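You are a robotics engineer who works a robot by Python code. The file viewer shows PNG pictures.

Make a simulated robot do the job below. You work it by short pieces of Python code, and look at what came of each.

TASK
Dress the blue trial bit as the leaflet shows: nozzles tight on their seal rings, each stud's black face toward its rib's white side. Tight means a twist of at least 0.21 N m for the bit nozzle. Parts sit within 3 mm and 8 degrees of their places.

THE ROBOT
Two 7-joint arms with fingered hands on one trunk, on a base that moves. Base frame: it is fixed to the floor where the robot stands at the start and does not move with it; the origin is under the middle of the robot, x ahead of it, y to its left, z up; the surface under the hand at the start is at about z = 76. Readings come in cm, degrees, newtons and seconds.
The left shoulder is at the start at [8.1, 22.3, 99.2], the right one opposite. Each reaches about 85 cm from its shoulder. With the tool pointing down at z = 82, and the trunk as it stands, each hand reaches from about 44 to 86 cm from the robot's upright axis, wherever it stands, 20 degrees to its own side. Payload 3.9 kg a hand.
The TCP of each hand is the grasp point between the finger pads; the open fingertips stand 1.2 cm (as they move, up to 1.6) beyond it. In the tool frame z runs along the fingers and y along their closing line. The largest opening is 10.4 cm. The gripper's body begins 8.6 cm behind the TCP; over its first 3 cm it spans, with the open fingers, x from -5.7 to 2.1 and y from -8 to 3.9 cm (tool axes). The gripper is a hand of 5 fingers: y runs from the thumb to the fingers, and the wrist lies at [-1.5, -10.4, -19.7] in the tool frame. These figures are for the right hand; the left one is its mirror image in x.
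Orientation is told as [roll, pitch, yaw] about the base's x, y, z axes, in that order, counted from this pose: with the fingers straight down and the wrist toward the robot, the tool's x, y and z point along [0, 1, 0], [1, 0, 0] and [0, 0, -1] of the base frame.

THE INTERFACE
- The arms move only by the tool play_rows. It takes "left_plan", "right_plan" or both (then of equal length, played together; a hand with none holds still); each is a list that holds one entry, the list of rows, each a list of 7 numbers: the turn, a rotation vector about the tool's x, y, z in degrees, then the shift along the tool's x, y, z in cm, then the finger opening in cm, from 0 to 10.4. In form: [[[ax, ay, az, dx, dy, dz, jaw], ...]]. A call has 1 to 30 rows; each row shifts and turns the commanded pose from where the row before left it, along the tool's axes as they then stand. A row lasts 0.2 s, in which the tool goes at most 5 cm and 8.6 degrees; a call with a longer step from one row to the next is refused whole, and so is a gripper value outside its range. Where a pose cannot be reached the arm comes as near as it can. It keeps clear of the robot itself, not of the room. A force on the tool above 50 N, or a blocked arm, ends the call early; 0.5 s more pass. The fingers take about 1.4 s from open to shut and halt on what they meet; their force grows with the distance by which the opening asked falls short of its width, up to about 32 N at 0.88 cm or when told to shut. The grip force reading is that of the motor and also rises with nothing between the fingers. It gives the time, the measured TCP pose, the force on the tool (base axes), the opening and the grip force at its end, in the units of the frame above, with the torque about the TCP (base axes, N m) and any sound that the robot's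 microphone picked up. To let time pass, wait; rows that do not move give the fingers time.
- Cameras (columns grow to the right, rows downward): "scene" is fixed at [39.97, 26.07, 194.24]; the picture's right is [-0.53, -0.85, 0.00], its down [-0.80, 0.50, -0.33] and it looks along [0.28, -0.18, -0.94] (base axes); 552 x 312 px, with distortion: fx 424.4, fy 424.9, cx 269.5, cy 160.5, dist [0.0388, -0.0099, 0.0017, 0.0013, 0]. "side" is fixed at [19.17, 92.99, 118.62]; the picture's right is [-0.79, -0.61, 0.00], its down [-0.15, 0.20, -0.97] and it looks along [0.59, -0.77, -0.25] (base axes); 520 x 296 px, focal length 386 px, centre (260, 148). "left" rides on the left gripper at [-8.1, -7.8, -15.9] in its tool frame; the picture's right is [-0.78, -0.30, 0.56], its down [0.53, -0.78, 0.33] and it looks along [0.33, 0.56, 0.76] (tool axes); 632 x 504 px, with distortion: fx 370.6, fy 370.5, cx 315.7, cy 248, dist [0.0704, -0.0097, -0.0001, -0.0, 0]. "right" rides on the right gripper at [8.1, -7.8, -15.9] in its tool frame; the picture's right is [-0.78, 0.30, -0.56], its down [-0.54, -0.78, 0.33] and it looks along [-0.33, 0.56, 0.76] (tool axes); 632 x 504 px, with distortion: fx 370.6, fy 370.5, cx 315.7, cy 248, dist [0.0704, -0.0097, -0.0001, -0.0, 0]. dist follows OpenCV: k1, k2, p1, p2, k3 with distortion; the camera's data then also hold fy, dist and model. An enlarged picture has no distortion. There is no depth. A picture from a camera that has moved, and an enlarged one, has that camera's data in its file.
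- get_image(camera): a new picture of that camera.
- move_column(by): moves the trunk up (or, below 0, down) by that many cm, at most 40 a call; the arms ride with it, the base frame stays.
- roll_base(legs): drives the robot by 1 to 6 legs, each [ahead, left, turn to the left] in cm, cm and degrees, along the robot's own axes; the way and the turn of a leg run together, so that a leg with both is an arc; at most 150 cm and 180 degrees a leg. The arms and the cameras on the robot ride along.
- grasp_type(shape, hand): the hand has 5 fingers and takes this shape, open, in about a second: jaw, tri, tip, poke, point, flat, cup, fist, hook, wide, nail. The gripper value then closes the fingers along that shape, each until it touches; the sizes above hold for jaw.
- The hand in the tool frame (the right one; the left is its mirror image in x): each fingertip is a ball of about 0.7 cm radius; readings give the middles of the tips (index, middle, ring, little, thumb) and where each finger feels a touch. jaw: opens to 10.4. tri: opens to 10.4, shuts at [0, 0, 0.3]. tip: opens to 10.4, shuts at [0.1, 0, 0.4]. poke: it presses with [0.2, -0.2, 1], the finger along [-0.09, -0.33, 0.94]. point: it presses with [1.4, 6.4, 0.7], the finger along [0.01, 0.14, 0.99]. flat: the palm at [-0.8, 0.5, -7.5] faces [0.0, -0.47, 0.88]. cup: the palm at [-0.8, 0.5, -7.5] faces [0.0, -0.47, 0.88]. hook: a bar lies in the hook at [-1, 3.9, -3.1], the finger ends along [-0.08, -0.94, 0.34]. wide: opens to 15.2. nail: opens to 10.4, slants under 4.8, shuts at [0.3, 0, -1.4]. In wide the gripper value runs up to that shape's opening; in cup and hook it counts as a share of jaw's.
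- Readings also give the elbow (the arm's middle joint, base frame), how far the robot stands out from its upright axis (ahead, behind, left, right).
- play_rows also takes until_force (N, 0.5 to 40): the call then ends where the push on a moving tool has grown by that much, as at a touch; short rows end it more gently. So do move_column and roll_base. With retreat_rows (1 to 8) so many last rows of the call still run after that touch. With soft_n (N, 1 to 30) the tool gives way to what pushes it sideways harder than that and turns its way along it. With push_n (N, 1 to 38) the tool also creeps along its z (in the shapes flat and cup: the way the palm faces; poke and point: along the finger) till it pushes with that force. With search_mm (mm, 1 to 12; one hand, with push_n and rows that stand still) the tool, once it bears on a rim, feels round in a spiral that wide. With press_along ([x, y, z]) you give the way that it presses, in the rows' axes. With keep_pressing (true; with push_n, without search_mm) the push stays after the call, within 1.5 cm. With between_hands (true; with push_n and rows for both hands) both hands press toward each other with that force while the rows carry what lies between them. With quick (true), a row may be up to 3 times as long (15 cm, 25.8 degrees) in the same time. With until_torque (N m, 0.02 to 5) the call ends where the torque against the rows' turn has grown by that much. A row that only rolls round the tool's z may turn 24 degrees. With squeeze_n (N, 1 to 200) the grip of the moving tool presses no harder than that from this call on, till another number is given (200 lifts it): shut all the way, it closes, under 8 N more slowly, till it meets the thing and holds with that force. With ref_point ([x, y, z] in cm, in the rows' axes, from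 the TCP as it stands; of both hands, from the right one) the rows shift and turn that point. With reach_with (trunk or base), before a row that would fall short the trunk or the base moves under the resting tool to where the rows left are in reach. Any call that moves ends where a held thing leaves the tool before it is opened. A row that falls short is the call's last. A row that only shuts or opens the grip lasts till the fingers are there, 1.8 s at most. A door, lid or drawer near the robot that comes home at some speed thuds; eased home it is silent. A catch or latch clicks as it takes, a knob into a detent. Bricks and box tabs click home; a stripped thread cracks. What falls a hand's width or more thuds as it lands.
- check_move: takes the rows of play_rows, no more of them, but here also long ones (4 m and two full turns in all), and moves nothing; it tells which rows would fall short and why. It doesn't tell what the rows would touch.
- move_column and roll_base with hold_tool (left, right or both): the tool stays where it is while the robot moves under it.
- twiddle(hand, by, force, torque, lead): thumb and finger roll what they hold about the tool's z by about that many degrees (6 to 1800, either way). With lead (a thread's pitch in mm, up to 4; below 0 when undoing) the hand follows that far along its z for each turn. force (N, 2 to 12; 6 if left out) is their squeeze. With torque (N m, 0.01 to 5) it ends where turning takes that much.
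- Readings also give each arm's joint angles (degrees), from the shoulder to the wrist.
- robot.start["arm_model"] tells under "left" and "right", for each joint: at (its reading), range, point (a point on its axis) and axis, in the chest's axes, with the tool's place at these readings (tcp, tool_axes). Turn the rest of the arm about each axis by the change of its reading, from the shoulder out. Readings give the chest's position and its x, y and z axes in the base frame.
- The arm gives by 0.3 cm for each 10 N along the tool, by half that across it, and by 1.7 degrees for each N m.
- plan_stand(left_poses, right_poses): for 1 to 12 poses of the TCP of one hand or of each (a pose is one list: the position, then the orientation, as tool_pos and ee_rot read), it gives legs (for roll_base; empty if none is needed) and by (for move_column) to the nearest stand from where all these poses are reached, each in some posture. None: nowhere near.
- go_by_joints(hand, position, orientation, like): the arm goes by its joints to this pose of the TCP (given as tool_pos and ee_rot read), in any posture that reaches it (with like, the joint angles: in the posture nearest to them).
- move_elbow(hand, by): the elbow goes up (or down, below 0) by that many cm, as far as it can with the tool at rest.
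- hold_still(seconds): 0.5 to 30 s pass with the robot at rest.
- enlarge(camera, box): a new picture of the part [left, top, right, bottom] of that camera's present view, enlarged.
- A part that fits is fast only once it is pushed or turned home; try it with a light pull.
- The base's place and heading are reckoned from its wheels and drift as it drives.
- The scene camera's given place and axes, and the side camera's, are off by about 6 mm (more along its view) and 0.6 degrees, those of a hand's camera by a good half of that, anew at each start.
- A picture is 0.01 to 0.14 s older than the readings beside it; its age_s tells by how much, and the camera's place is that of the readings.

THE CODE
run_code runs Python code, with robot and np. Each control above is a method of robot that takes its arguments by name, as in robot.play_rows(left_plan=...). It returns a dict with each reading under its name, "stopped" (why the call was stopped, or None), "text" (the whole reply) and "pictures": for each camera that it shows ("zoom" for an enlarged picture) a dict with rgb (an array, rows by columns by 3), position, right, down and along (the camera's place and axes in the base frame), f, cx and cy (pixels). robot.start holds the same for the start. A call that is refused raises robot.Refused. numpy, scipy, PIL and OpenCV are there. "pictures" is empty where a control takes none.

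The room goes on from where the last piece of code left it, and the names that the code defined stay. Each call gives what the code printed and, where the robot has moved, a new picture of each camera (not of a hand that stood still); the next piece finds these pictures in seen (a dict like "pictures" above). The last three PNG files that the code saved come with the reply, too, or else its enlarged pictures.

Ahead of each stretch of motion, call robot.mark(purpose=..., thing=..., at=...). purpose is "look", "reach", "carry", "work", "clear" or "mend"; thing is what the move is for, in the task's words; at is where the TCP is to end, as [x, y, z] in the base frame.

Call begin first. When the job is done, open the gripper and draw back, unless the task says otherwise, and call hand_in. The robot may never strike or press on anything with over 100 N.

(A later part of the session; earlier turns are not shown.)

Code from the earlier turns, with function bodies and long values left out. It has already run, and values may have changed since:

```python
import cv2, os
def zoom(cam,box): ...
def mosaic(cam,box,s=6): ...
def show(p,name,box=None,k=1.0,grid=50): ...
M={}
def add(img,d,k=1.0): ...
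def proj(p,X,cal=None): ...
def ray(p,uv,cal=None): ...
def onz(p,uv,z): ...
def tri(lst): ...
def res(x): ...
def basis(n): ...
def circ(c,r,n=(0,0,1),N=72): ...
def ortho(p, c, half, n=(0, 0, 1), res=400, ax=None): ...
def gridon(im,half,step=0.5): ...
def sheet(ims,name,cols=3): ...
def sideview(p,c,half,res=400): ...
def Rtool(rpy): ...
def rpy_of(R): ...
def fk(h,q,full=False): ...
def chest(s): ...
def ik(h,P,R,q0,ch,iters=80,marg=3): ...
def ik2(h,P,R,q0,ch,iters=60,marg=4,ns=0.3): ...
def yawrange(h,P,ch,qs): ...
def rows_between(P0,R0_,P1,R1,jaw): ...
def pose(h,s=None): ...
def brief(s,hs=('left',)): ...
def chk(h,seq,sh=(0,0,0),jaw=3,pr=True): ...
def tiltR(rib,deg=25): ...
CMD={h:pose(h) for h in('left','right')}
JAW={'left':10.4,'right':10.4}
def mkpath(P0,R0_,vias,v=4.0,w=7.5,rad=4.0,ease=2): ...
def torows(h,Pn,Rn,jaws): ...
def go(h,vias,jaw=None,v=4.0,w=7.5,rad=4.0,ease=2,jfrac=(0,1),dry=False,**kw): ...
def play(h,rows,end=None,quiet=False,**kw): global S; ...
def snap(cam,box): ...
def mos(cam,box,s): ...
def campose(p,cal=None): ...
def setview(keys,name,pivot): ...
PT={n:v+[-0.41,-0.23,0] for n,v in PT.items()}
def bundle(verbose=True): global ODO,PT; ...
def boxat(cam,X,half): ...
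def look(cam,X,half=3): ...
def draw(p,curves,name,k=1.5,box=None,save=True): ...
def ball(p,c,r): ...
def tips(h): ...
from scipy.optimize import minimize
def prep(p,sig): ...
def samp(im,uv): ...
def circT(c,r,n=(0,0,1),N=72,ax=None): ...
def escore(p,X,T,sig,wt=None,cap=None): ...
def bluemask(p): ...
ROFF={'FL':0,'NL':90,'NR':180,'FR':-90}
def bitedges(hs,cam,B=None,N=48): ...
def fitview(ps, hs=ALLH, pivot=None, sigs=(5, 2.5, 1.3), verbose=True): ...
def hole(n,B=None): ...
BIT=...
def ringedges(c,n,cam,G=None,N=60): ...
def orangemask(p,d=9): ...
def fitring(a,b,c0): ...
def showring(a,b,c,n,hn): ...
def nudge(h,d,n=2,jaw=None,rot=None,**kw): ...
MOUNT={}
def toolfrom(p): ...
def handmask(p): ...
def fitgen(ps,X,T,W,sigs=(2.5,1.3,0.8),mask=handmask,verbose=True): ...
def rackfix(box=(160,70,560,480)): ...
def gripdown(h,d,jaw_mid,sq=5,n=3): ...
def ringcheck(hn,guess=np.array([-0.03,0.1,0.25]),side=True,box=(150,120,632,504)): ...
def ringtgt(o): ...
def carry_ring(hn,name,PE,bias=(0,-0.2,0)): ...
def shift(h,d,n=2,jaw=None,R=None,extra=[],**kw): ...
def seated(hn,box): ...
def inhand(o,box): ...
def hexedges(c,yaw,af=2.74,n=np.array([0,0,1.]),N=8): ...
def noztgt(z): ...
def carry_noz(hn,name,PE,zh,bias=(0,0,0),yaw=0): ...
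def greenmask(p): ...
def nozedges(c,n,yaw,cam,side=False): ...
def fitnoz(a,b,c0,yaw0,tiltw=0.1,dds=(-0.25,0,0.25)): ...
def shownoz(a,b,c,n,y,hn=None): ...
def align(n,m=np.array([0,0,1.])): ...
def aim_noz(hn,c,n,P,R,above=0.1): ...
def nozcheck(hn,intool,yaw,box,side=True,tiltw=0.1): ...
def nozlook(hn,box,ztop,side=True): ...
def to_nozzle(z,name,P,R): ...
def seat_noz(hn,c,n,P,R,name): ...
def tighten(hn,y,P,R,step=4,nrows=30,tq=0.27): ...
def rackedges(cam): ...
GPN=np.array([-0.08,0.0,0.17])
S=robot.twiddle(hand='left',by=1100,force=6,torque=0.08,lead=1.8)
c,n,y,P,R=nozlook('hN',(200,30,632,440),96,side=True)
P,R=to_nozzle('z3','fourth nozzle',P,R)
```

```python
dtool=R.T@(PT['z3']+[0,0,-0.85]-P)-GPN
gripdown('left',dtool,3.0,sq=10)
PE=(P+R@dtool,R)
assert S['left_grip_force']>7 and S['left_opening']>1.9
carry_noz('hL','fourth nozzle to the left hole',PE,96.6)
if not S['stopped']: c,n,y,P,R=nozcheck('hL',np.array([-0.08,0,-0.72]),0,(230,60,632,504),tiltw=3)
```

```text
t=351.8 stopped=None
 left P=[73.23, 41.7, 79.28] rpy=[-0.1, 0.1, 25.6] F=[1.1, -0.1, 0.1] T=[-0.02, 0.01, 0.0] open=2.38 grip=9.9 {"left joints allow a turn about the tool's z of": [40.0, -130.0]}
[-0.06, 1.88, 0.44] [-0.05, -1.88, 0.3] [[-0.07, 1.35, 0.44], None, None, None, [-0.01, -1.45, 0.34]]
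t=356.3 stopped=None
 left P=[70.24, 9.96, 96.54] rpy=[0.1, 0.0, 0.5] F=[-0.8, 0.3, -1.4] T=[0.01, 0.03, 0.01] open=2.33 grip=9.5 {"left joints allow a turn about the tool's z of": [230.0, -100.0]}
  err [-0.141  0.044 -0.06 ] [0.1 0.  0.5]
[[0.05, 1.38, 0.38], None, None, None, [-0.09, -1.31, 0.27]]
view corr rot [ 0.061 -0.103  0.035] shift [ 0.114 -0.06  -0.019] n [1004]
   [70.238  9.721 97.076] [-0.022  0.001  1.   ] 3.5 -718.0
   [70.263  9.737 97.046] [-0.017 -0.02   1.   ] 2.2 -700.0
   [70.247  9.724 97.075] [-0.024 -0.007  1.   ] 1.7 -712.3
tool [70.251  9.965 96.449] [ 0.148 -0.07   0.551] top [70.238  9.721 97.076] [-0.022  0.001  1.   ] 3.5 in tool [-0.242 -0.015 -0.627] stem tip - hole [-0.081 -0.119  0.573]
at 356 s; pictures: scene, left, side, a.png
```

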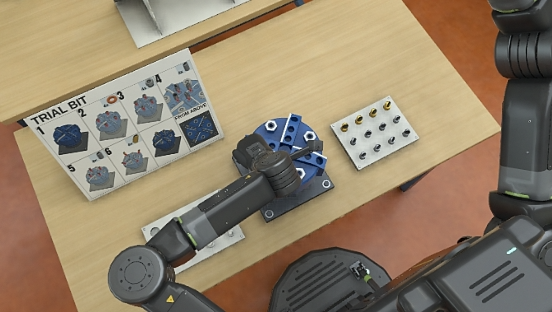

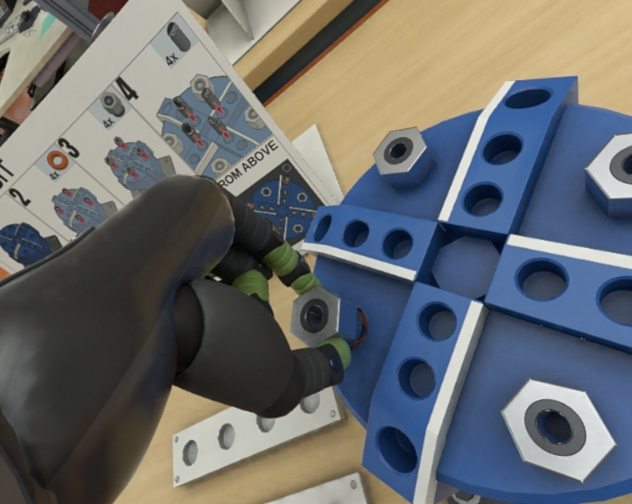

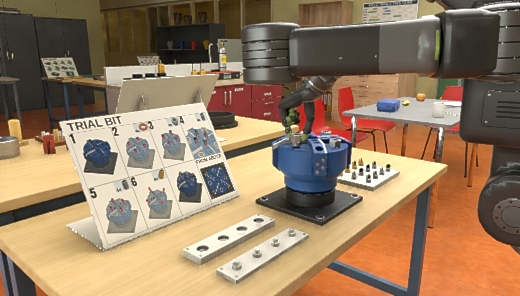

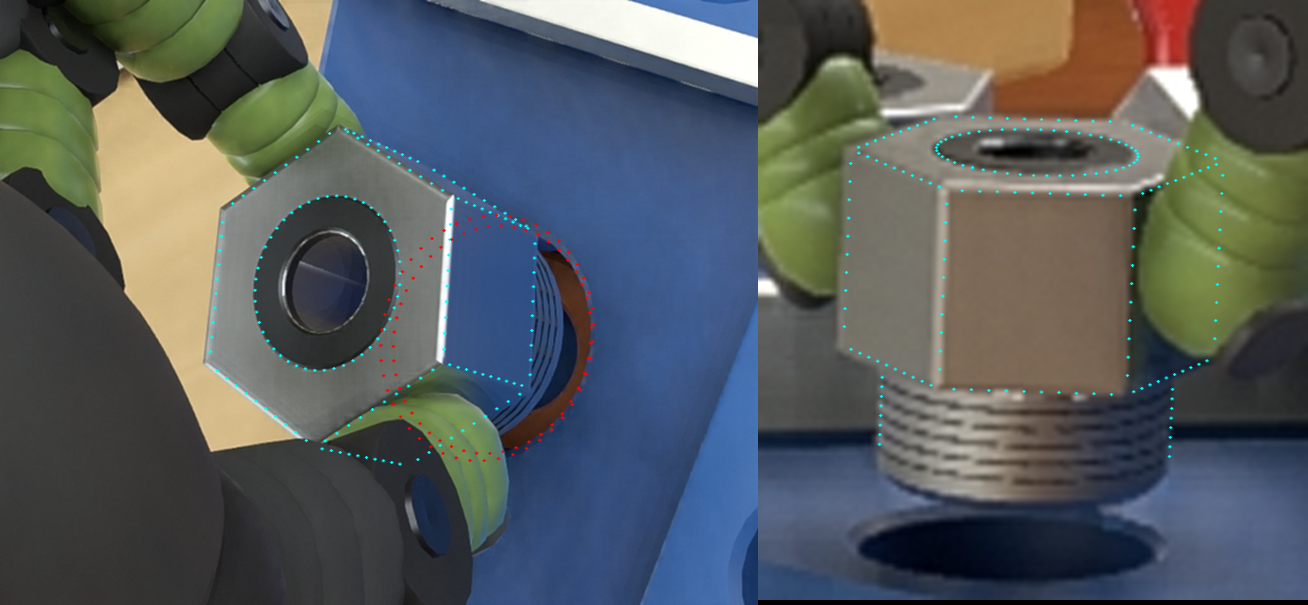

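```python
it=R.T@(c-P)
seat_noz('hL',c,n,P,R,'fourth nozzle')
c,n,y,P,R=nozcheck('hL',it,y,(230,60,632,504),tiltw=3)
```

```text
t=357.0 stopped=None
 left P=[70.51, 10.03, 96.03] rpy=[0.1, 0.8, -0.2] F=[0.0, 0.9, -1.1] T=[0.0, 0.01, 0.0] open=2.33 grip=10.0 {"left joints allow a turn about the tool's z of": [230.0, -100.0]}
  err [ 0.131 -0.051  0.153] [-0.103  0.127 -0.75 ]
t=358.5 stopped=None
 left P=[70.55, 10.08, 95.47] rpy=[0.1, 0.8, -0.2] F=[-1.9, -0.1, 0.5] T=[0.02, -0.03, -0.01] open=2.35 grip=10.1 {"left joints allow a turn about the tool's z of": [230.0, -100.0]}
view corr rot [ 0.019 -0.044 -0.02 ] shift [ 0.048 -0.068 -0.03 ] n [1019]
   [70.36   9.804 96.087] [-0.003  0.017  1.   ] 1.0 -728.5
   [70.36   9.806 96.083] [-0.012  0.012  1.   ] 1.0 -723.3
   [70.367  9.81  96.081] [-0.012  0.006  1.   ] -0.3 -723.3
tool [70.454 10.021 95.415] [ 0.038  0.753 -0.07 ] top [70.36   9.804 96.087] [-0.003  0.017  1.   ] 1.0 in tool [-0.216 -0.102 -0.671] stem tip - hole [-0.011 -0.08  -0.416]
at 359 s; pictures: scene, left, side, a.png
```

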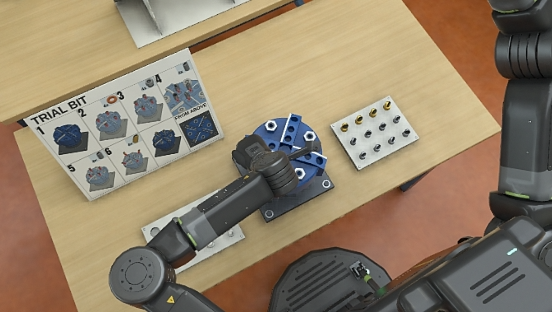

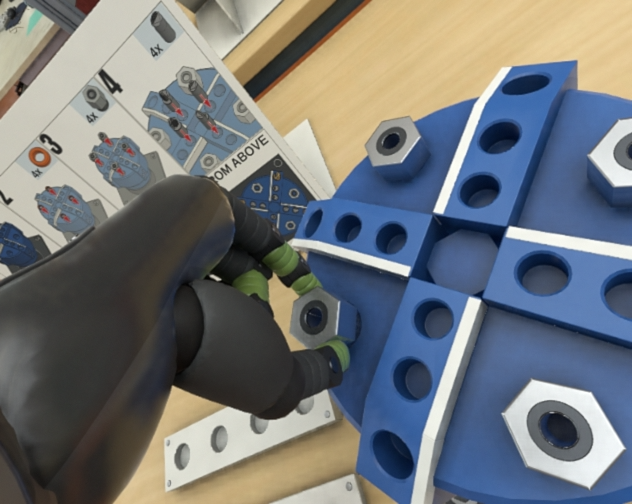

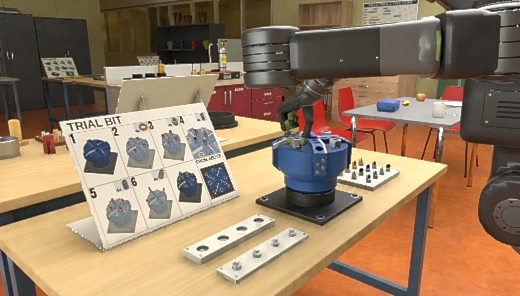

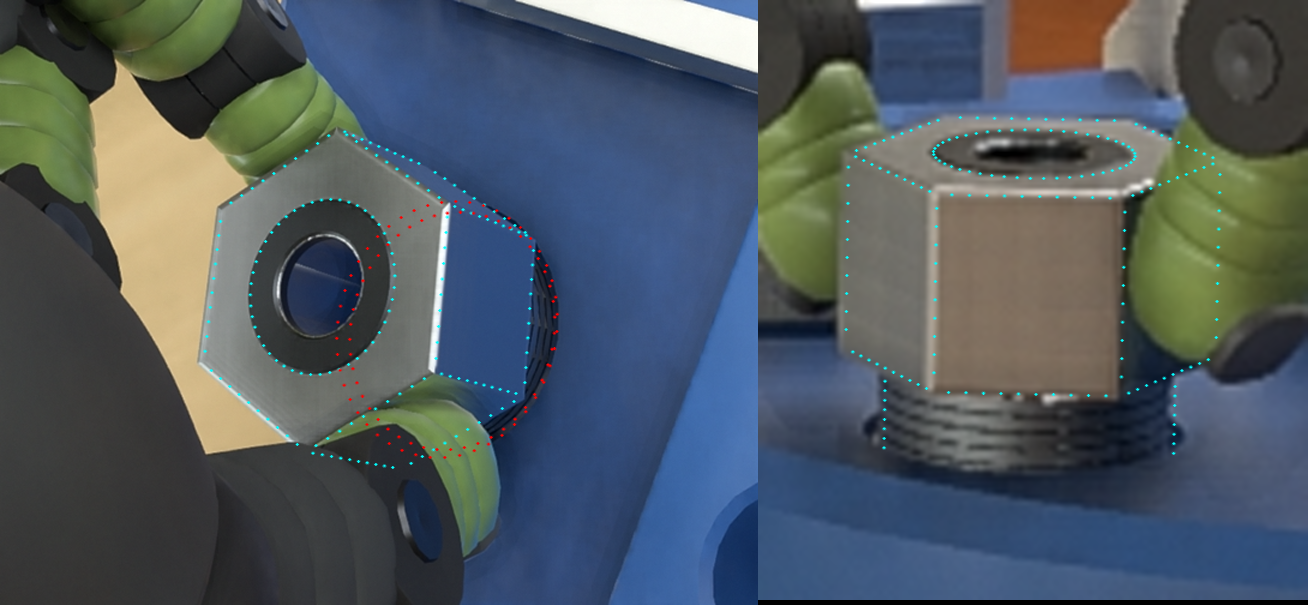

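```python
S=robot.twiddle(hand='left',by=1150,force=6,torque=0.08,lead=1.9); brief(S); JAW['left']=3.3
c,n,y,P,R=nozlook('hL',(230,60,632,504),96)
```

```text
t=413.9 stopped=the twist at the wrist rose to the torque asked for
 left P=[70.63, 10.11, 95.06] rpy=[0.0, 0.7, 0.0] F=[-1.2, 0.0, -0.3] T=[-0.01, 0.02, -0.02] open=2.6 grip=0.1 {'fingers rolled': 1027.0, 'strokes': 28}
view corr rot [-0.028 -0.059  0.013] shift [0.058 0.109 0.036] n [1019]
   [70.362  9.792 95.519] [-0.003  0.007  1.   ] -21.0 -773.8
z on axis 95.48 tool [70.562 10.077 94.879] [ 0.038  0.724 -0.066] top-hole [-0.019 -0.044  1.916] [-0.003  0.007  1.   ] -21.0 in tool [-0.285 -0.207 -0.637]
at 414 s; pictures: scene, left, side, a.png
```

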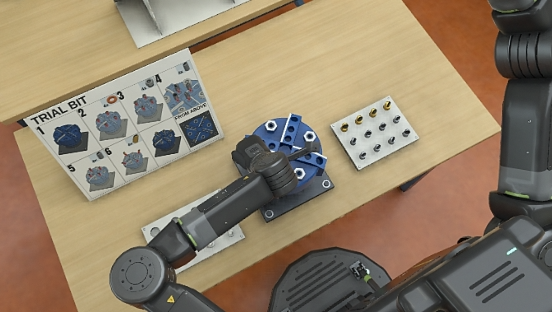

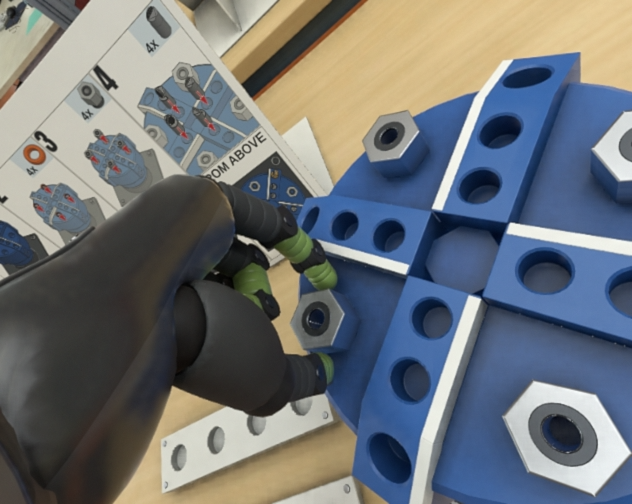

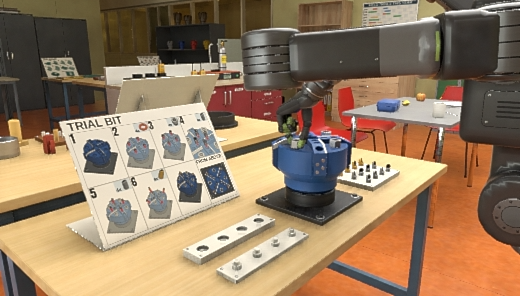

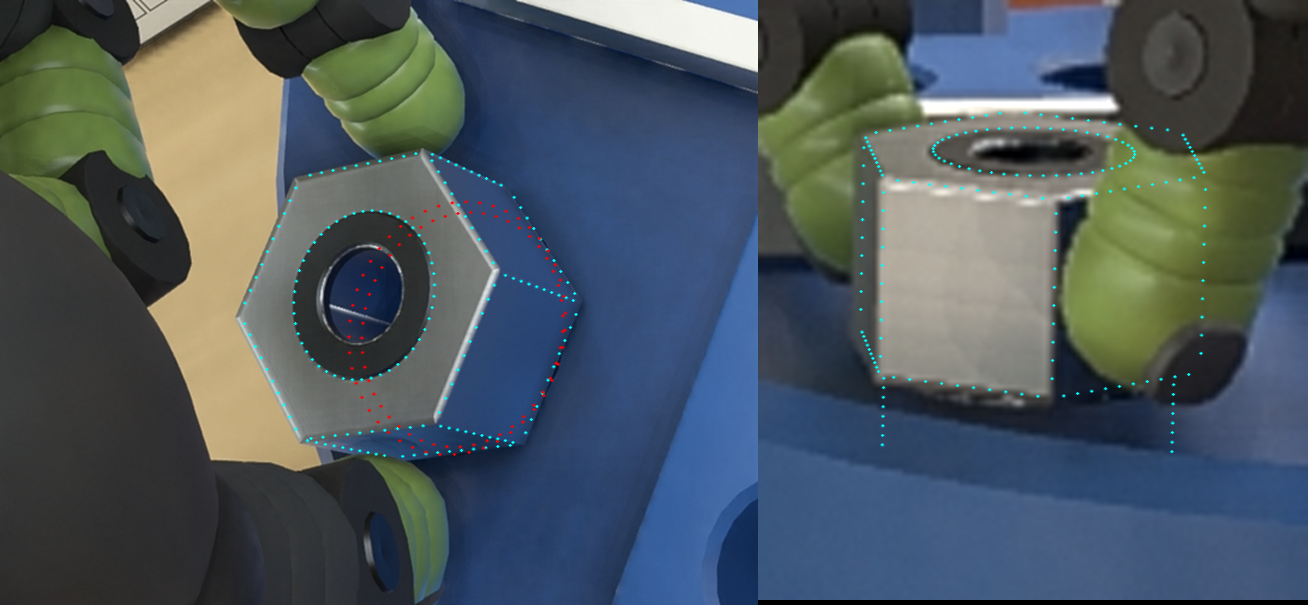

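```python
tighten('hL',y,P,R,step=3,tq=0.29)
c,n,y,P,R=nozlook('hL',(230,30,632,504),96,side=True)
```

```text
t=415.3 stopped=None
 left P=[70.4, 9.86, 95.05] rpy=[0.1, -0.1, -21.0] F=[0.3, -0.5, 0.5] T=[0.01, -0.05, 0.01] open=3.54 grip=0.0 {"left joints allow a turn about the tool's z of": [210.0, -120.0]}
  err [-0.003 -0.032  0.2  ] [ 0.058 -0.129 -0.034]
t=416.6 stopped=None
 left P=[70.37, 9.86, 95.02] rpy=[0.1, -0.1, -20.9] F=[-2.0, 0.3, 0.0] T=[0.03, 0.0, 0.0] open=2.03 grip=25.4 {"left joints allow a turn about the tool's z of": [210.0, -120.0]}
[[0.0, 1.44, 0.45], None, None, None, [0.05, -1.41, 0.29]]
t=420.6 stopped=stopped in row 10 (left hand): the torque grew by the amount asked; the commanded pose is now the measured one
 left P=[70.38, 9.96, 95.17] rpy=[0.0, 0.0, -45.7] F=[-0.1, 0.5, -0.1] T=[-0.04, -0.04, 0.32] open=1.94 grip=25.0 {"left joints allow a turn about the tool's z of": [180.0, -150.0], 'stopped in row 10 (left hand)': 'the torque grew by the amount asked; the commanded pose is now the measured one'}
[[-0.17, 1.38, 0.4], None, None, None, [-0.12, -1.37, 0.31]]
view corr rot [-0.001 -0.09   0.024] shift [ 0.098 -0.079 -0.043] n [982]
   [70.364  9.808 95.493] [-0.004 -0.005  1.   ] 23.0 -675.2
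z on axis 95.48 tool [70.504  9.901 94.936] [  0.063  -0.198 -45.637] top-hole [-0.017 -0.029  1.89 ] [-0.004 -0.005  1.   ] 23.0 in tool [-0.165 -0.029 -0.558]
at 421 s; pictures: scene, left, side, a.png
```

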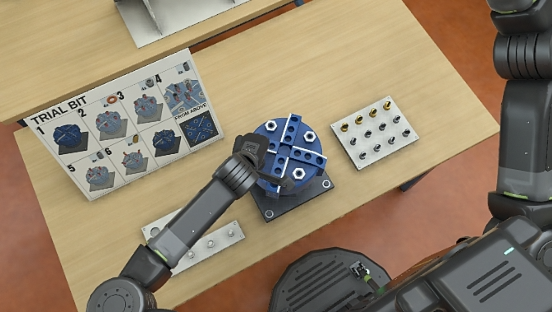

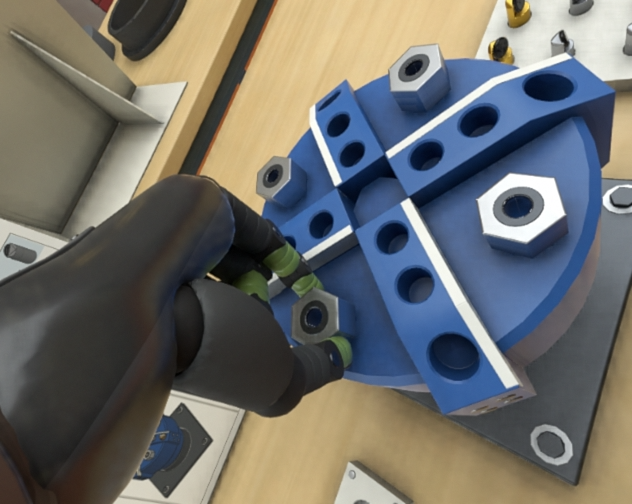

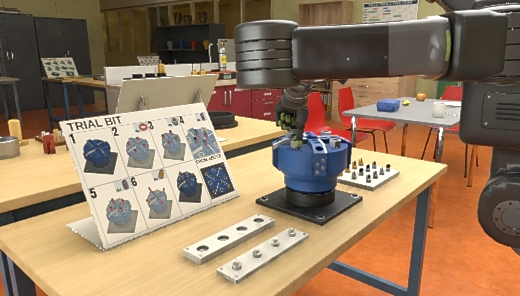

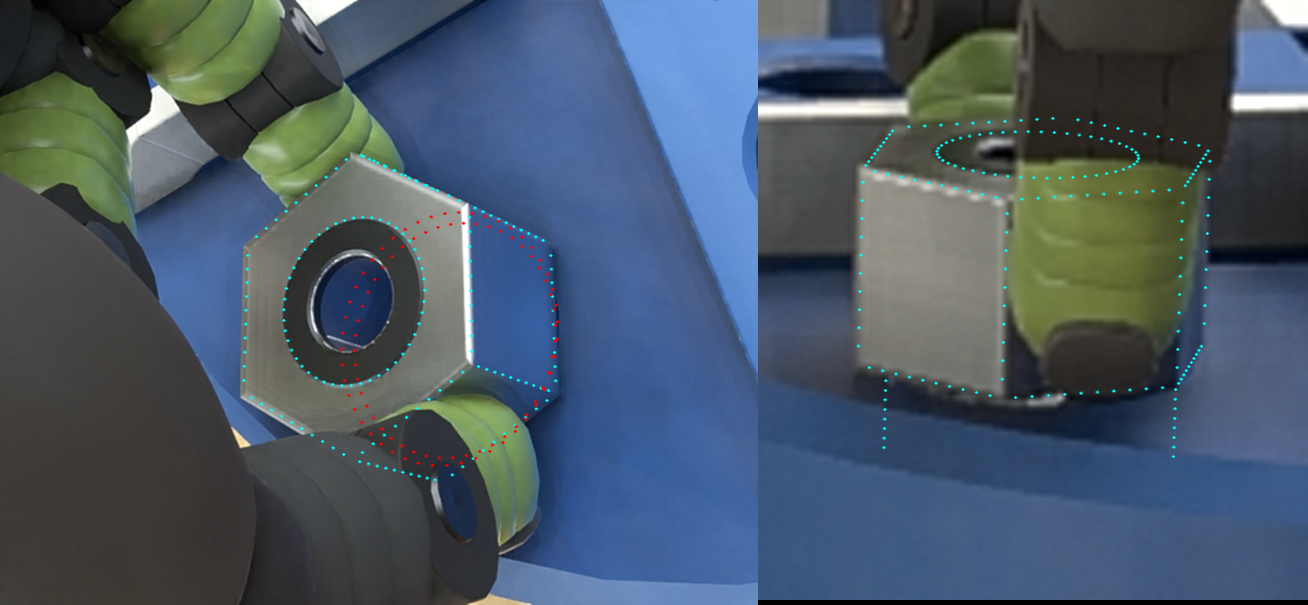

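```python
PL=(P.copy(),R.copy())
ZT=np.mean([PT[k][2] for k in('kFL','kFR','kNL','kNR')]); print('tray top',ZT,[PT[k] for k in('tFL','tFR','tNL','tNR')])
pix={'G0':(435,162),'G1':(590,264),'G2':(739,359),'G3':(880,451),'M0':(332,317),'M1':(498,417),'M2':(656,514),'M3':(806,605),'N0':(217,488),'N1':(394,589),'N2':(563,685),'N3':(724,777)}
STUD={k:dict(p=onz(M['r_st'],uv,ZT),gold=k[0]=='G') for k,uv in pix.items()}
for k,s_ in STUD.items(): print(k,s_['p'])
SG={False:dict(rb=0.8,hs=1.0,f=0.12,h=1.87,r=0.58,t=0.18,tau=15.),True:dict(rb=0.945,hs=1.1,f=0.08,h=2.0,r=0.72,t=0.2,tau=15.)}
def studframe(yaw,n=np.array([0,0,1.])):
    n=n/np.linalg.norm(n); f=align(np.array([0,0,1.]),n)@np.array([np.cos(np.radians(yaw)),np.sin(np.radians(yaw)),0]); return f,np.cross(n,f),n
def discsil(p0,fr,G,cam,N=48):
    f,l,n=fr; ta=np.radians(G['tau']); c=p0+f*G['f']+n*G['h']; m=np.cos(ta)*f+np.sin(ta)*n
    v=cam-c; v/=np.linalg.norm(v); e1,e2,_=basis(v); t=np.linspace(0,2*np.pi,N,endpoint=False)
    d=np.outer(np.cos(t),e1)+np.outer(np.sin(t),e2); q=d-np.outer(d@m,m); q/=np.linalg.norm(q,axis=1)[:,None]+1e-6
    X=c+G['r']*q+G['t']*d
    X2=np.roll(X,-1,0); Xs=np.r_[X,(X+X2)/2]; T=np.cross(v,d); Ts=np.r_[T,T+np.roll(T,-1,0)]
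    w=np.linalg.norm(X2-X,axis=1); w=w/w.mean(); return Xs,Ts,np.r_[np.ones(N),np.clip(2*w-1,0,4)]
def bodysil(p0,fr,G,cam,lo=0.1,N=8,shoulder=True):
    f,l,n=fr; v=cam-p0; v/=np.linalg.norm(v); u=np.cross(n,v); u/=np.linalg.norm(u); E=[]
    for s_ in(-1,1):
        X=p0+s_*u*G['rb']+np.outer(np.linspace(lo,G['hs']-0.1,N),n); E.append((X,np.tile(n,(N,1)),np.ones(N)))
    if shoulder:
        X,T,rad=circT(p0+n*G['hs'],G['rb'],n,36); E.append((X,T,((rad@f>0.2)&(rad@v>-0.1))*0.6))
    return [np.concatenate(e) for e in zip(*E)]
def studedges(p0,fr,G,cam,lo=0.1):
    return [np.concatenate(e) for e in zip(discsil(p0,fr,G,cam),bodysil(p0,fr,G,cam,lo))]
def darkmask(p):
    if '_dk' not in p:
        im=p['rgb'].astype(np.float32); p['_dk']=cv2.GaussianBlur(np.clip((115-im.max(2))/30,0,1),(0,0),1.0)
    return p['_dk']
def discfill(p0,fr,G):
    f,l,n=fr; ta=np.radians(G['tau']); c=p0+f*G['f']+n*G['h']; m=np.cos(ta)*f+np.sin(ta)*n; w=np.cross(m,l)
    t=np.linspace(0,2*np.pi,24,endpoint=False); return np.concatenate([c+r*(np.outer(np.cos(t),l)+np.outer(np.sin(t),w)) for r in(0.3*G['r'],0.7*G['r'],1.1*G['r'])])
VS=['r_st','sc_st','sd_st','r_st2']
def visible(k,im):
    if im=='sd_st': return k not in('G0','G1')
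    if im=='r_st2': return k in('G0','G1','G2','G3','M0')
    return True
def studscore(k,x,G,sig):
    s=0; fr=studframe(x[2]); p0=np.r_[x[:2],ZT]
    for im in VS:
        if visible(k,im):
            X,T,W=studedges(p0,fr,G,campose(M[im])[1]); s+=escore(M[im],X,T,sig,W)
    return s
for k,s_ in STUD.items():
    G=SG[s_['gold']]
    s_['yaw']=max((sum(samp(darkmask(M[im]),proj(M[im],discfill(s_['p'],studframe(y),G))).sum() for im in VS if visible(k,im))+0.1*studscore(k,np.r_[s_['p'][:2],y],G,2.5),y) for y in np.arange(130,230,3.))[1]
for it_,sig in enumerate((2.5,1.5,1.0)):
    for k,s_ in STUD.items():
        x0=np.r_[s_['p'][:2],s_['yaw']]; sc=np.array([0.05,0.05,4]); G=SG[s_['gold']]
        x=x0+sc*minimize(lambda x:-studscore(k,x0+sc*x,G,sig)+0.2*(x**2).sum(),np.zeros(3),method='BFGS',options=dict(eps=0.03,maxiter=20)).x
        s_['p']=np.r_[x[:2],ZT]; s_['yaw']=x[2]
    for g in(False,True):
        G0=SG[g]; ks=list(G0); sc=np.array([0.02,0.05,0.05,0.05,0.03,0.03,3]); un=lambda x:{k:G0[k]+v for k,v in zip(ks,x*sc)}
        x=minimize(lambda x:-sum(studscore(k,np.r_[s_['p'][:2],s_['yaw']],un(x),sig) for k,s_ in STUD.items() if s_['gold']==g)+0.5*(x**2).sum(),np.zeros(7),method='BFGS',options=dict(eps=0.03,maxiter=15)).x
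        SG[g]=un(x)
print({g:{k:round(float(v),3) for k,v in G.items()} for g,G in SG.items()})
for k,s_ in STUD.items(): print(k,s_['p'],round(s_['yaw'],1))
for im,nm,kk in(('r_st','a',1.2),('sd_st','b',2.5),('sc_st','c',2)):
    cur=[]
    for k,s_ in STUD.items():
        X,T,W=studedges(s_['p'],studframe(s_['yaw']),SG[s_['gold']],campose(M[im])[1]); cur.append((X[W>0][::2],(255,0,0)))
    draw(M[im],cur,nm,kk)
```

```text
tray top 77.63332317259196 [array([ 74.054, -17.875,  77.764]), array([ 72.921, -37.46 ,  77.764]), array([ 59.483, -17.019,  77.764]), array([ 58.341, -36.592,  77.764])]
G0 [ 71.727 -20.033  77.633]
G1 [ 71.394 -25.072  77.633]
G2 [ 71.138 -30.117  77.633]
G3 [ 70.827 -35.15   77.633]
M0 [ 66.669 -19.754  77.633]
M1 [ 66.419 -24.77   77.633]
M2 [ 66.125 -29.82   77.633]
M3 [ 65.858 -34.846  77.633]
N0 [ 61.614 -19.447  77.633]
N1 [ 61.347 -24.45   77.633]
N2 [ 61.087 -29.487  77.633]
N3 [ 60.813 -34.554  77.633]
{False: {'rb': 0.764, 'hs': 1.099, 'f': 0.13, 'h': 1.896, 'r': 0.551, 't': 0.17, 'tau': 19.029}, True: {'rb': 0.986, 'hs': 1.079, 'f': 0.084, 'h': 2.06, 'r': 0.747, 't': 0.125, 'tau': 20.734}}
G0 [ 71.564 -20.017  77.633] 156.9
G1 [ 71.268 -25.052  77.633] 176.1
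G2 [ 70.981 -30.053  77.633] 185.5
G3 [ 70.702 -35.076  77.633] 199.6
M0 [ 66.636 -19.793  77.633] 199.2
M1 [ 66.341 -24.756  77.633] 142.2
M2 [ 66.046 -29.763  77.633] 156.9
M3 [ 65.755 -34.78   77.633] 176.1
N0 [ 61.63  -19.479  77.633] 175.6
N1 [ 61.341 -24.488  77.633] 184.9
N2 [ 61.059 -29.51   77.633] 197.6
N3 [ 60.757 -34.467  77.633] 142.3
at 421 s; pictures: a.png, b.png, c.png
```

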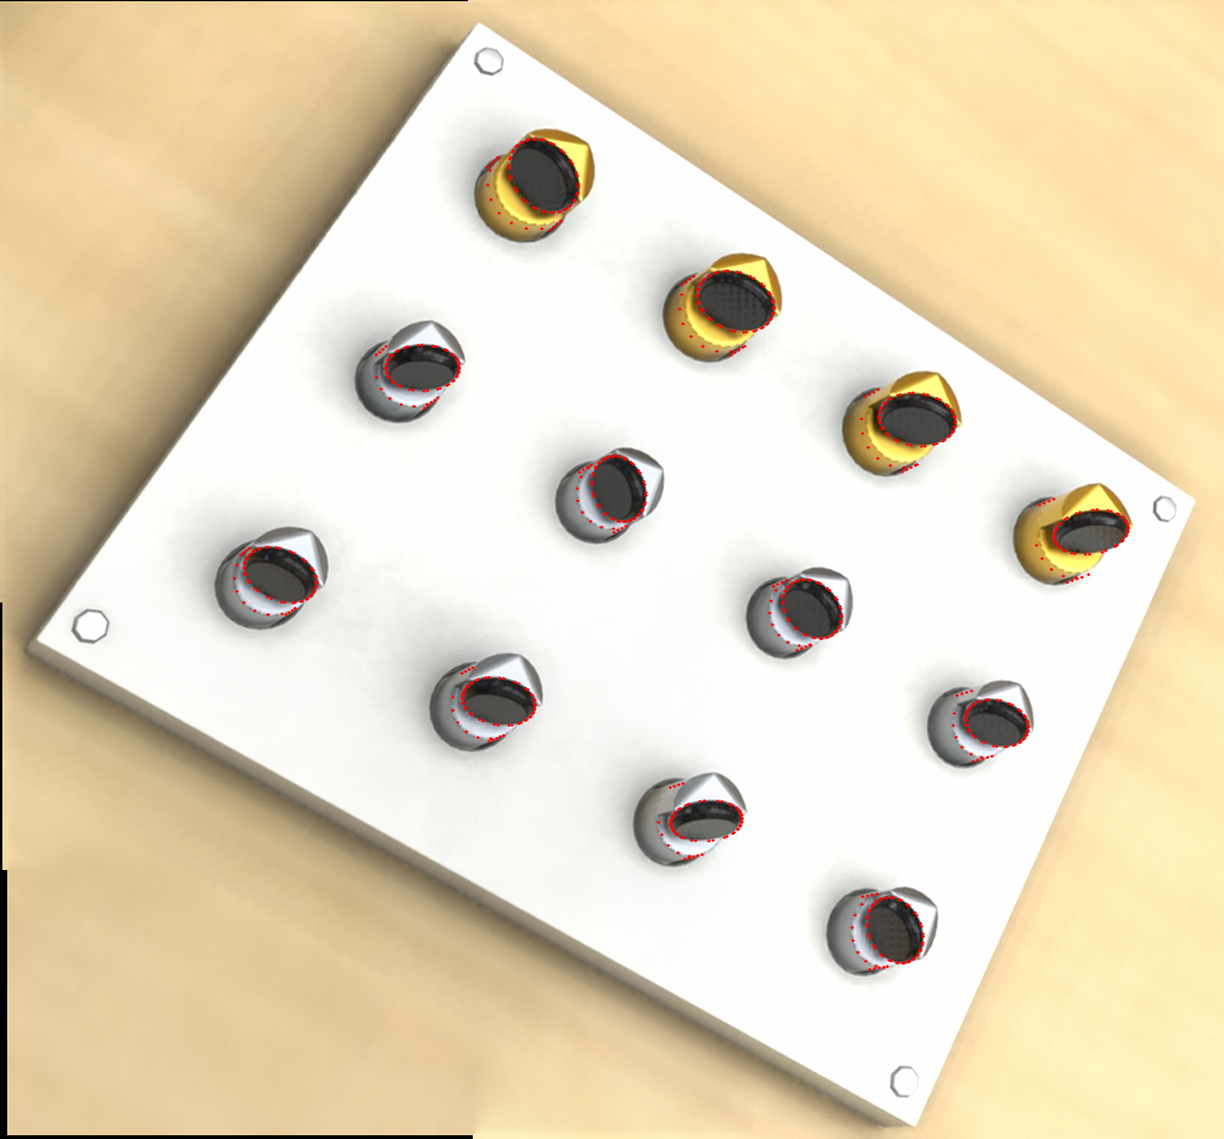

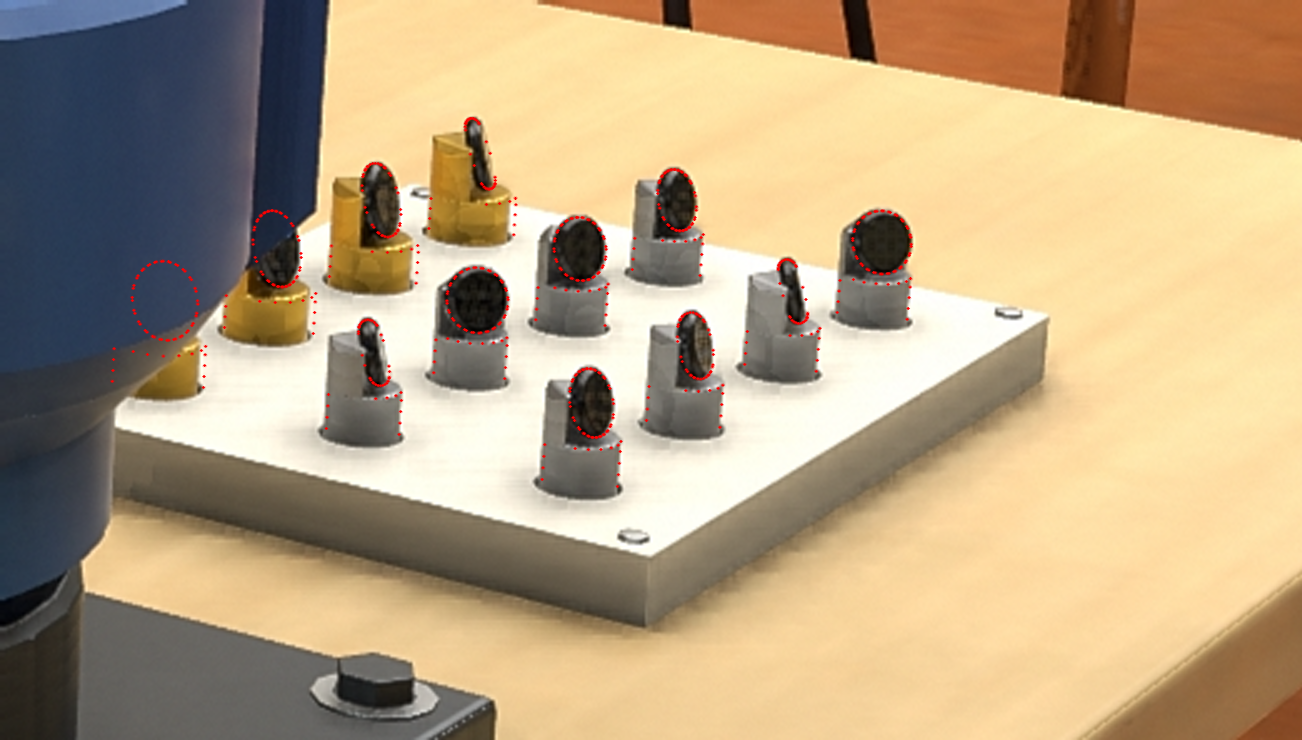

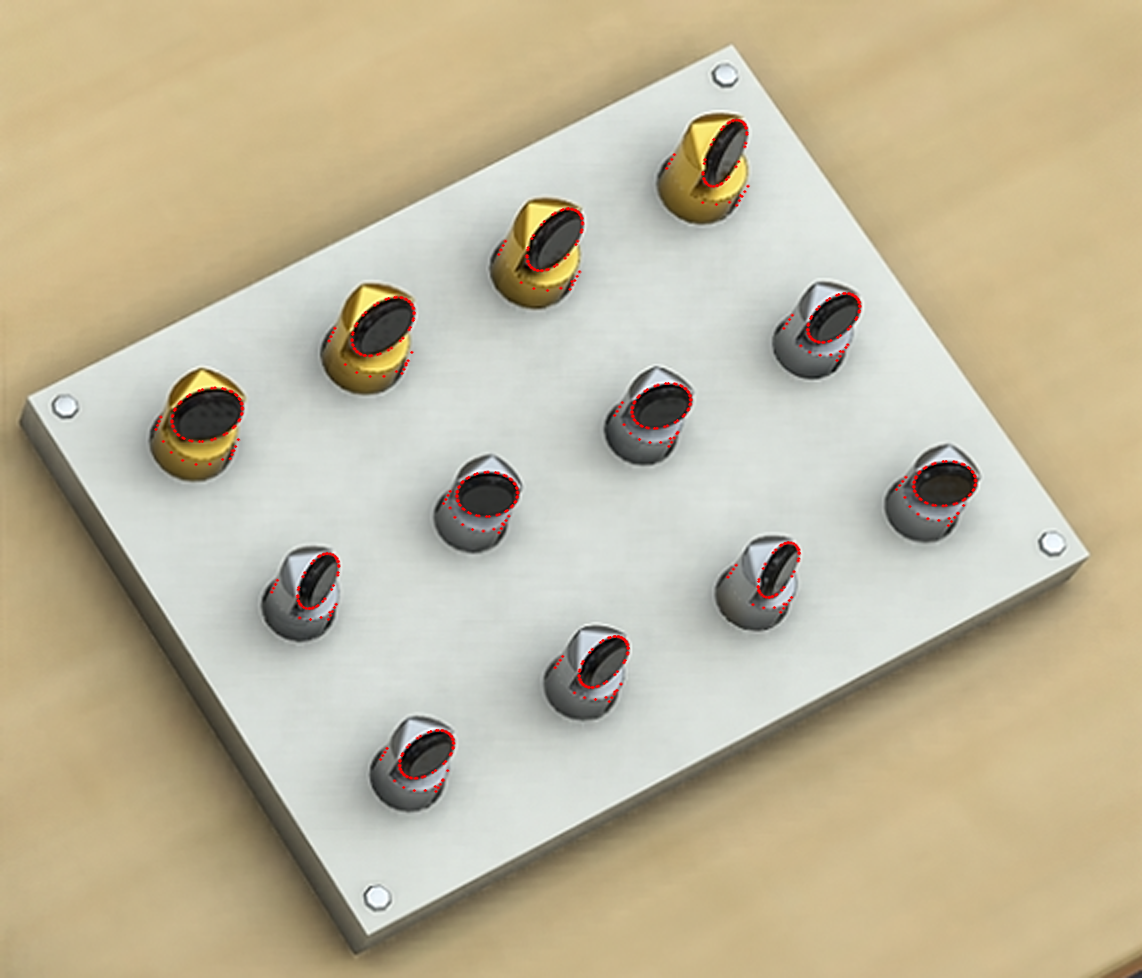

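```python
CMD['right']=pose('right')
def facedir(rib): return BIT['ang']+ROFF[rib]+90
PLAN=[('FL1','N0',180,0),('NL1','N1',180,20),('FR1','M1',180,-30),('NR1','M0',0,-30),
      ('FL2','M2',180,-10),('NL2','M3',180,15),('FR2','N3',180,-25),('NR2','N2',0,-25),
      ('FL3','G1',180,0),('NL3','G2',180,10),('FR3','G0',180,-30),('NR3','G3',0,-25)]
wrap=lambda a:(a+230)%360-230
def plan_poses(hn,k,d0,be):
    dl=d0+be; yg=wrap(STUD[k]['yaw']-dl); yp=wrap(facedir(hn[:2])-dl); c_,ax,*_=hole(hn)
    return yg,yp,Rtool([0,0,yg]),align(np.array([0,0,1.]),ax)@Rtool([0,0,yp])
for hn,k,d0,be in PLAN:
    yg,yp,Rg,Rp=plan_poses(hn,k,d0,be); c_,ax,*_=hole(hn); g=STUD[k]['p']+[0,0,1.05]
    print(hn,k,round(yg),round(yp),end=' ')
    chk('right',[([68,-22,105],yg/2),(g+[0,0,8],Rg),(g,Rg),(g+[0,0,6],Rg),([67,-17,100],(yg+yp)/2),(c_+ax*5,Rp),(c_+ax*1.0,Rp)])
for Pp,yw in(([66,42,116],-60),([64,40,118],-70)):
    Rl=Rtool([0,0,yw]); Rm,tm=MOUNT['left']; Y=(Rl@Rm).T@(np.array([70,2.6,96])-(Pp+Rl@tm)); print(Pp,yw,Y[:2]/Y[2]*370+[316,248],Y[2],end=' ')
    chk('left',[([70.4,9.9,100],-45),(Pp,yw)])
```

```text
FL1 N0 -4 -48    right hand would fall short: row 7 (row 7: the arm would meet the other arm; short by 2.1 cm and 0.0 degrees; the last pose is in reach with the trunk moved by -5.0 cm; with reach_with the robot looks
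NL1 N1 -15 22    every row is in reach
FR1 M1 -8 -108    every row is in reach
NR1 M0 -131 -18    every row is in reach
FL2 M2 -13 -38    right hand would fall short: row 7 (row 7: the arm would meet the other arm; short by 2.8 cm and 0.0 degrees; the last pose is in reach with the trunk moved by -5.0 cm; with reach_with the robot looks
NL2 M3 -19 27    every row is in reach
FR2 N3 -13 -113    every row is in reach
NR2 N2 -137 -23    every row is in reach
FL3 G1 -4 -48    right hand would fall short: row 6, 7 (row 6: joint 2 at its end (1 is at the shoulder); short by 1.6 cm and 2.0 degrees; the last pose is in reach with the trunk moved by -5.0 cm; with reach_with the
NL3 G2 -5 32    every row is in reach
FR3 G0 7 -108    every row is in reach
NR3 G3 -135 -23    right hand would fall short: row 6 (row 6: joint 4 at its end (1 is at the shoulder); short by 1.4 cm and 6.0 degrees; another posture of the arm reaches the last pose; with reach_with the robot looks
[66, 42, 116] -60 [415.941  47.839] 49.0720341403078    every row is in reach
[64, 40, 118] -70 [363.76   98.855] 54.22030750714808    every row is in reach
at 421 s; pictures: scene, side
```

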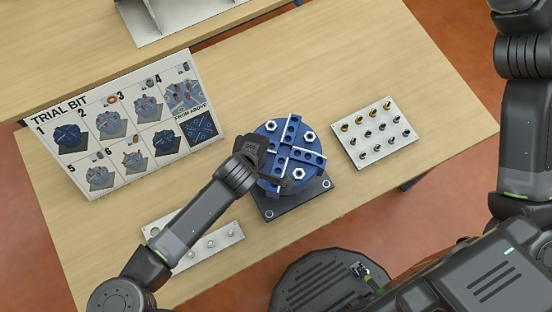

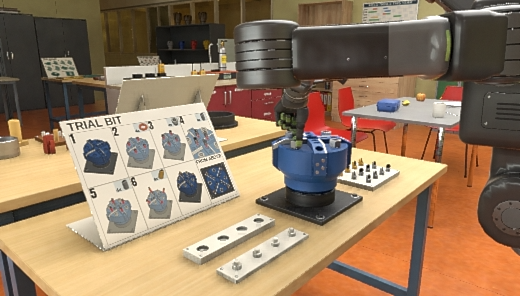

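```python
P,R=PL
robot.mark(purpose='clear',thing='fourth nozzle',at=[64,40,118])
play('left',[[0,0,0,0,0,0,3.7]],quiet=True); CMD['left']=(P,R)
hn,k,d0,be=PLAN[0]; yg,yp,Rg,Rp=plan_poses(hn,k,d0,be); g=STUD[k]['p']+[0,0,1.05]
robot.mark(purpose='reach',thing='first inner grey stud',at=[float(x) for x in g])
S=robot.grasp_type(shape='tip',hand='right'); CMD['right']=pose('right'); JAW['right']=10.4
PnL,RnL=mkpath(P,R,[(P+[0,0,6],R),([64,40,118],-70)],v=3.2,rad=5)
PnR,RnR=mkpath(*CMD['right'],[(g+[2,0,16],Rg),(g+[0.3,0,4.5],Rg)],v=4,rad=8)
n=max(len(PnL),len(PnR)); pad=lambda A:np.concatenate([A,np.repeat(A[-1:],n-len(A),0)])
rowsL,_=torows('left',pad(PnL),pad(RnL),[3.7]*n); rowsR,end=torows('right',pad(PnR),pad(RnR),np.interp(np.arange(n),[0,n-4],[10.4,2.8]))
S=robot.play_rows(left_plan=[rowsL],right_plan=[rowsR],squeeze_n=200); brief(S,('left','right')); JAW['right']=2.8; JAW['left']=3.7
CMD['left']=pose('left'); CMD['right']=pose('right'); print(end[0],S['right_fingertips'],S['left_elbow'],S['right_joint angles'])
```

```text
t=427.5 stopped=None
 left P=[64.22, 40.08, 117.95] rpy=[0.0, 0.2, -70.8] F=[0.0, -0.1, 0.5] T=[0.02, -0.01, 0.03] open=3.74 grip=0.0
 right P=[62.09, -19.44, 83.44] rpy=[0.1, -0.3, -4.2] F=[0.0, -0.3, 0.8] T=[-0.02, 0.04, 0.04] open=2.97 grip=0.0 {"left joints allow a turn about the tool's z of": [70.0, -200.0], "right joints allow a turn about the tool's z of": [300.0, -50.0]}
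[ 61.93  -19.479  83.183] [[-0.02, 2.08, 0.44], [-0.93, -0.36, -4.68], [-2.55, -0.75, -5.58], [-3.62, -0.84, -6.18], [-0.01, -2.16, 0.31]] [37.4, 57.82, 122.27] [65.8, 66.8, -97.6, 131.0, -158.1, 67.2, -93.1]
at 428 s; pictures: scene, right, left, side
```

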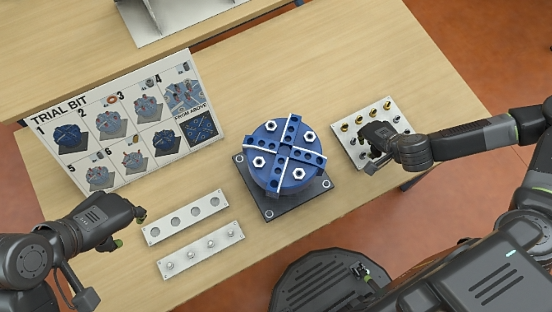

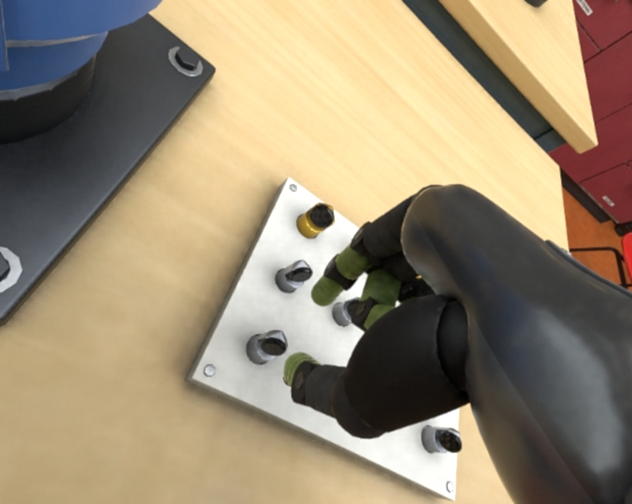

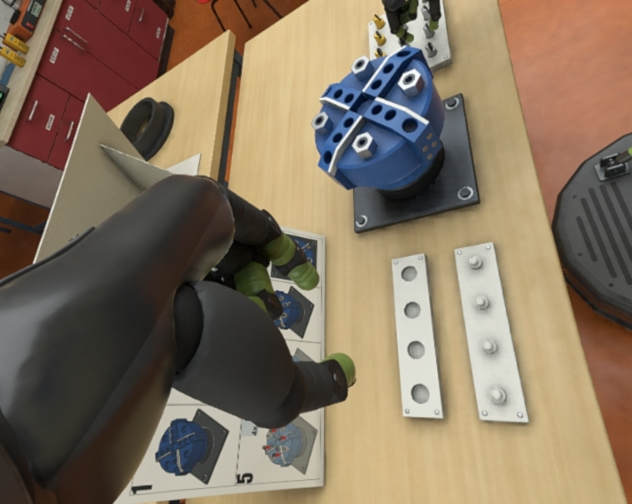

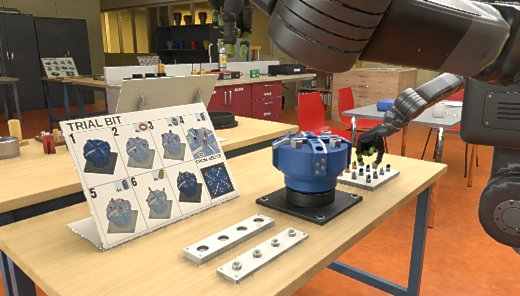

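```python
M['r3']=mos('right',[0,30,480,504],2.5)
M['r3z']=snap('right',[230,250,380,400])
M['sd4']=snap('side',[328,140,415,189])
M['lp_st']=snap('left',[360,0,465,84])
M['lp_bit']=mos('left',[310,40,485,235],5)
show(M['r3'],'r3',grid=100); show(M['r3z'],'r3z',k=1.6); show(M['sd4'],'sd4',k=2)
```

```text
at 428 s; pictures: r3.png, r3z.png, sd4.png
```

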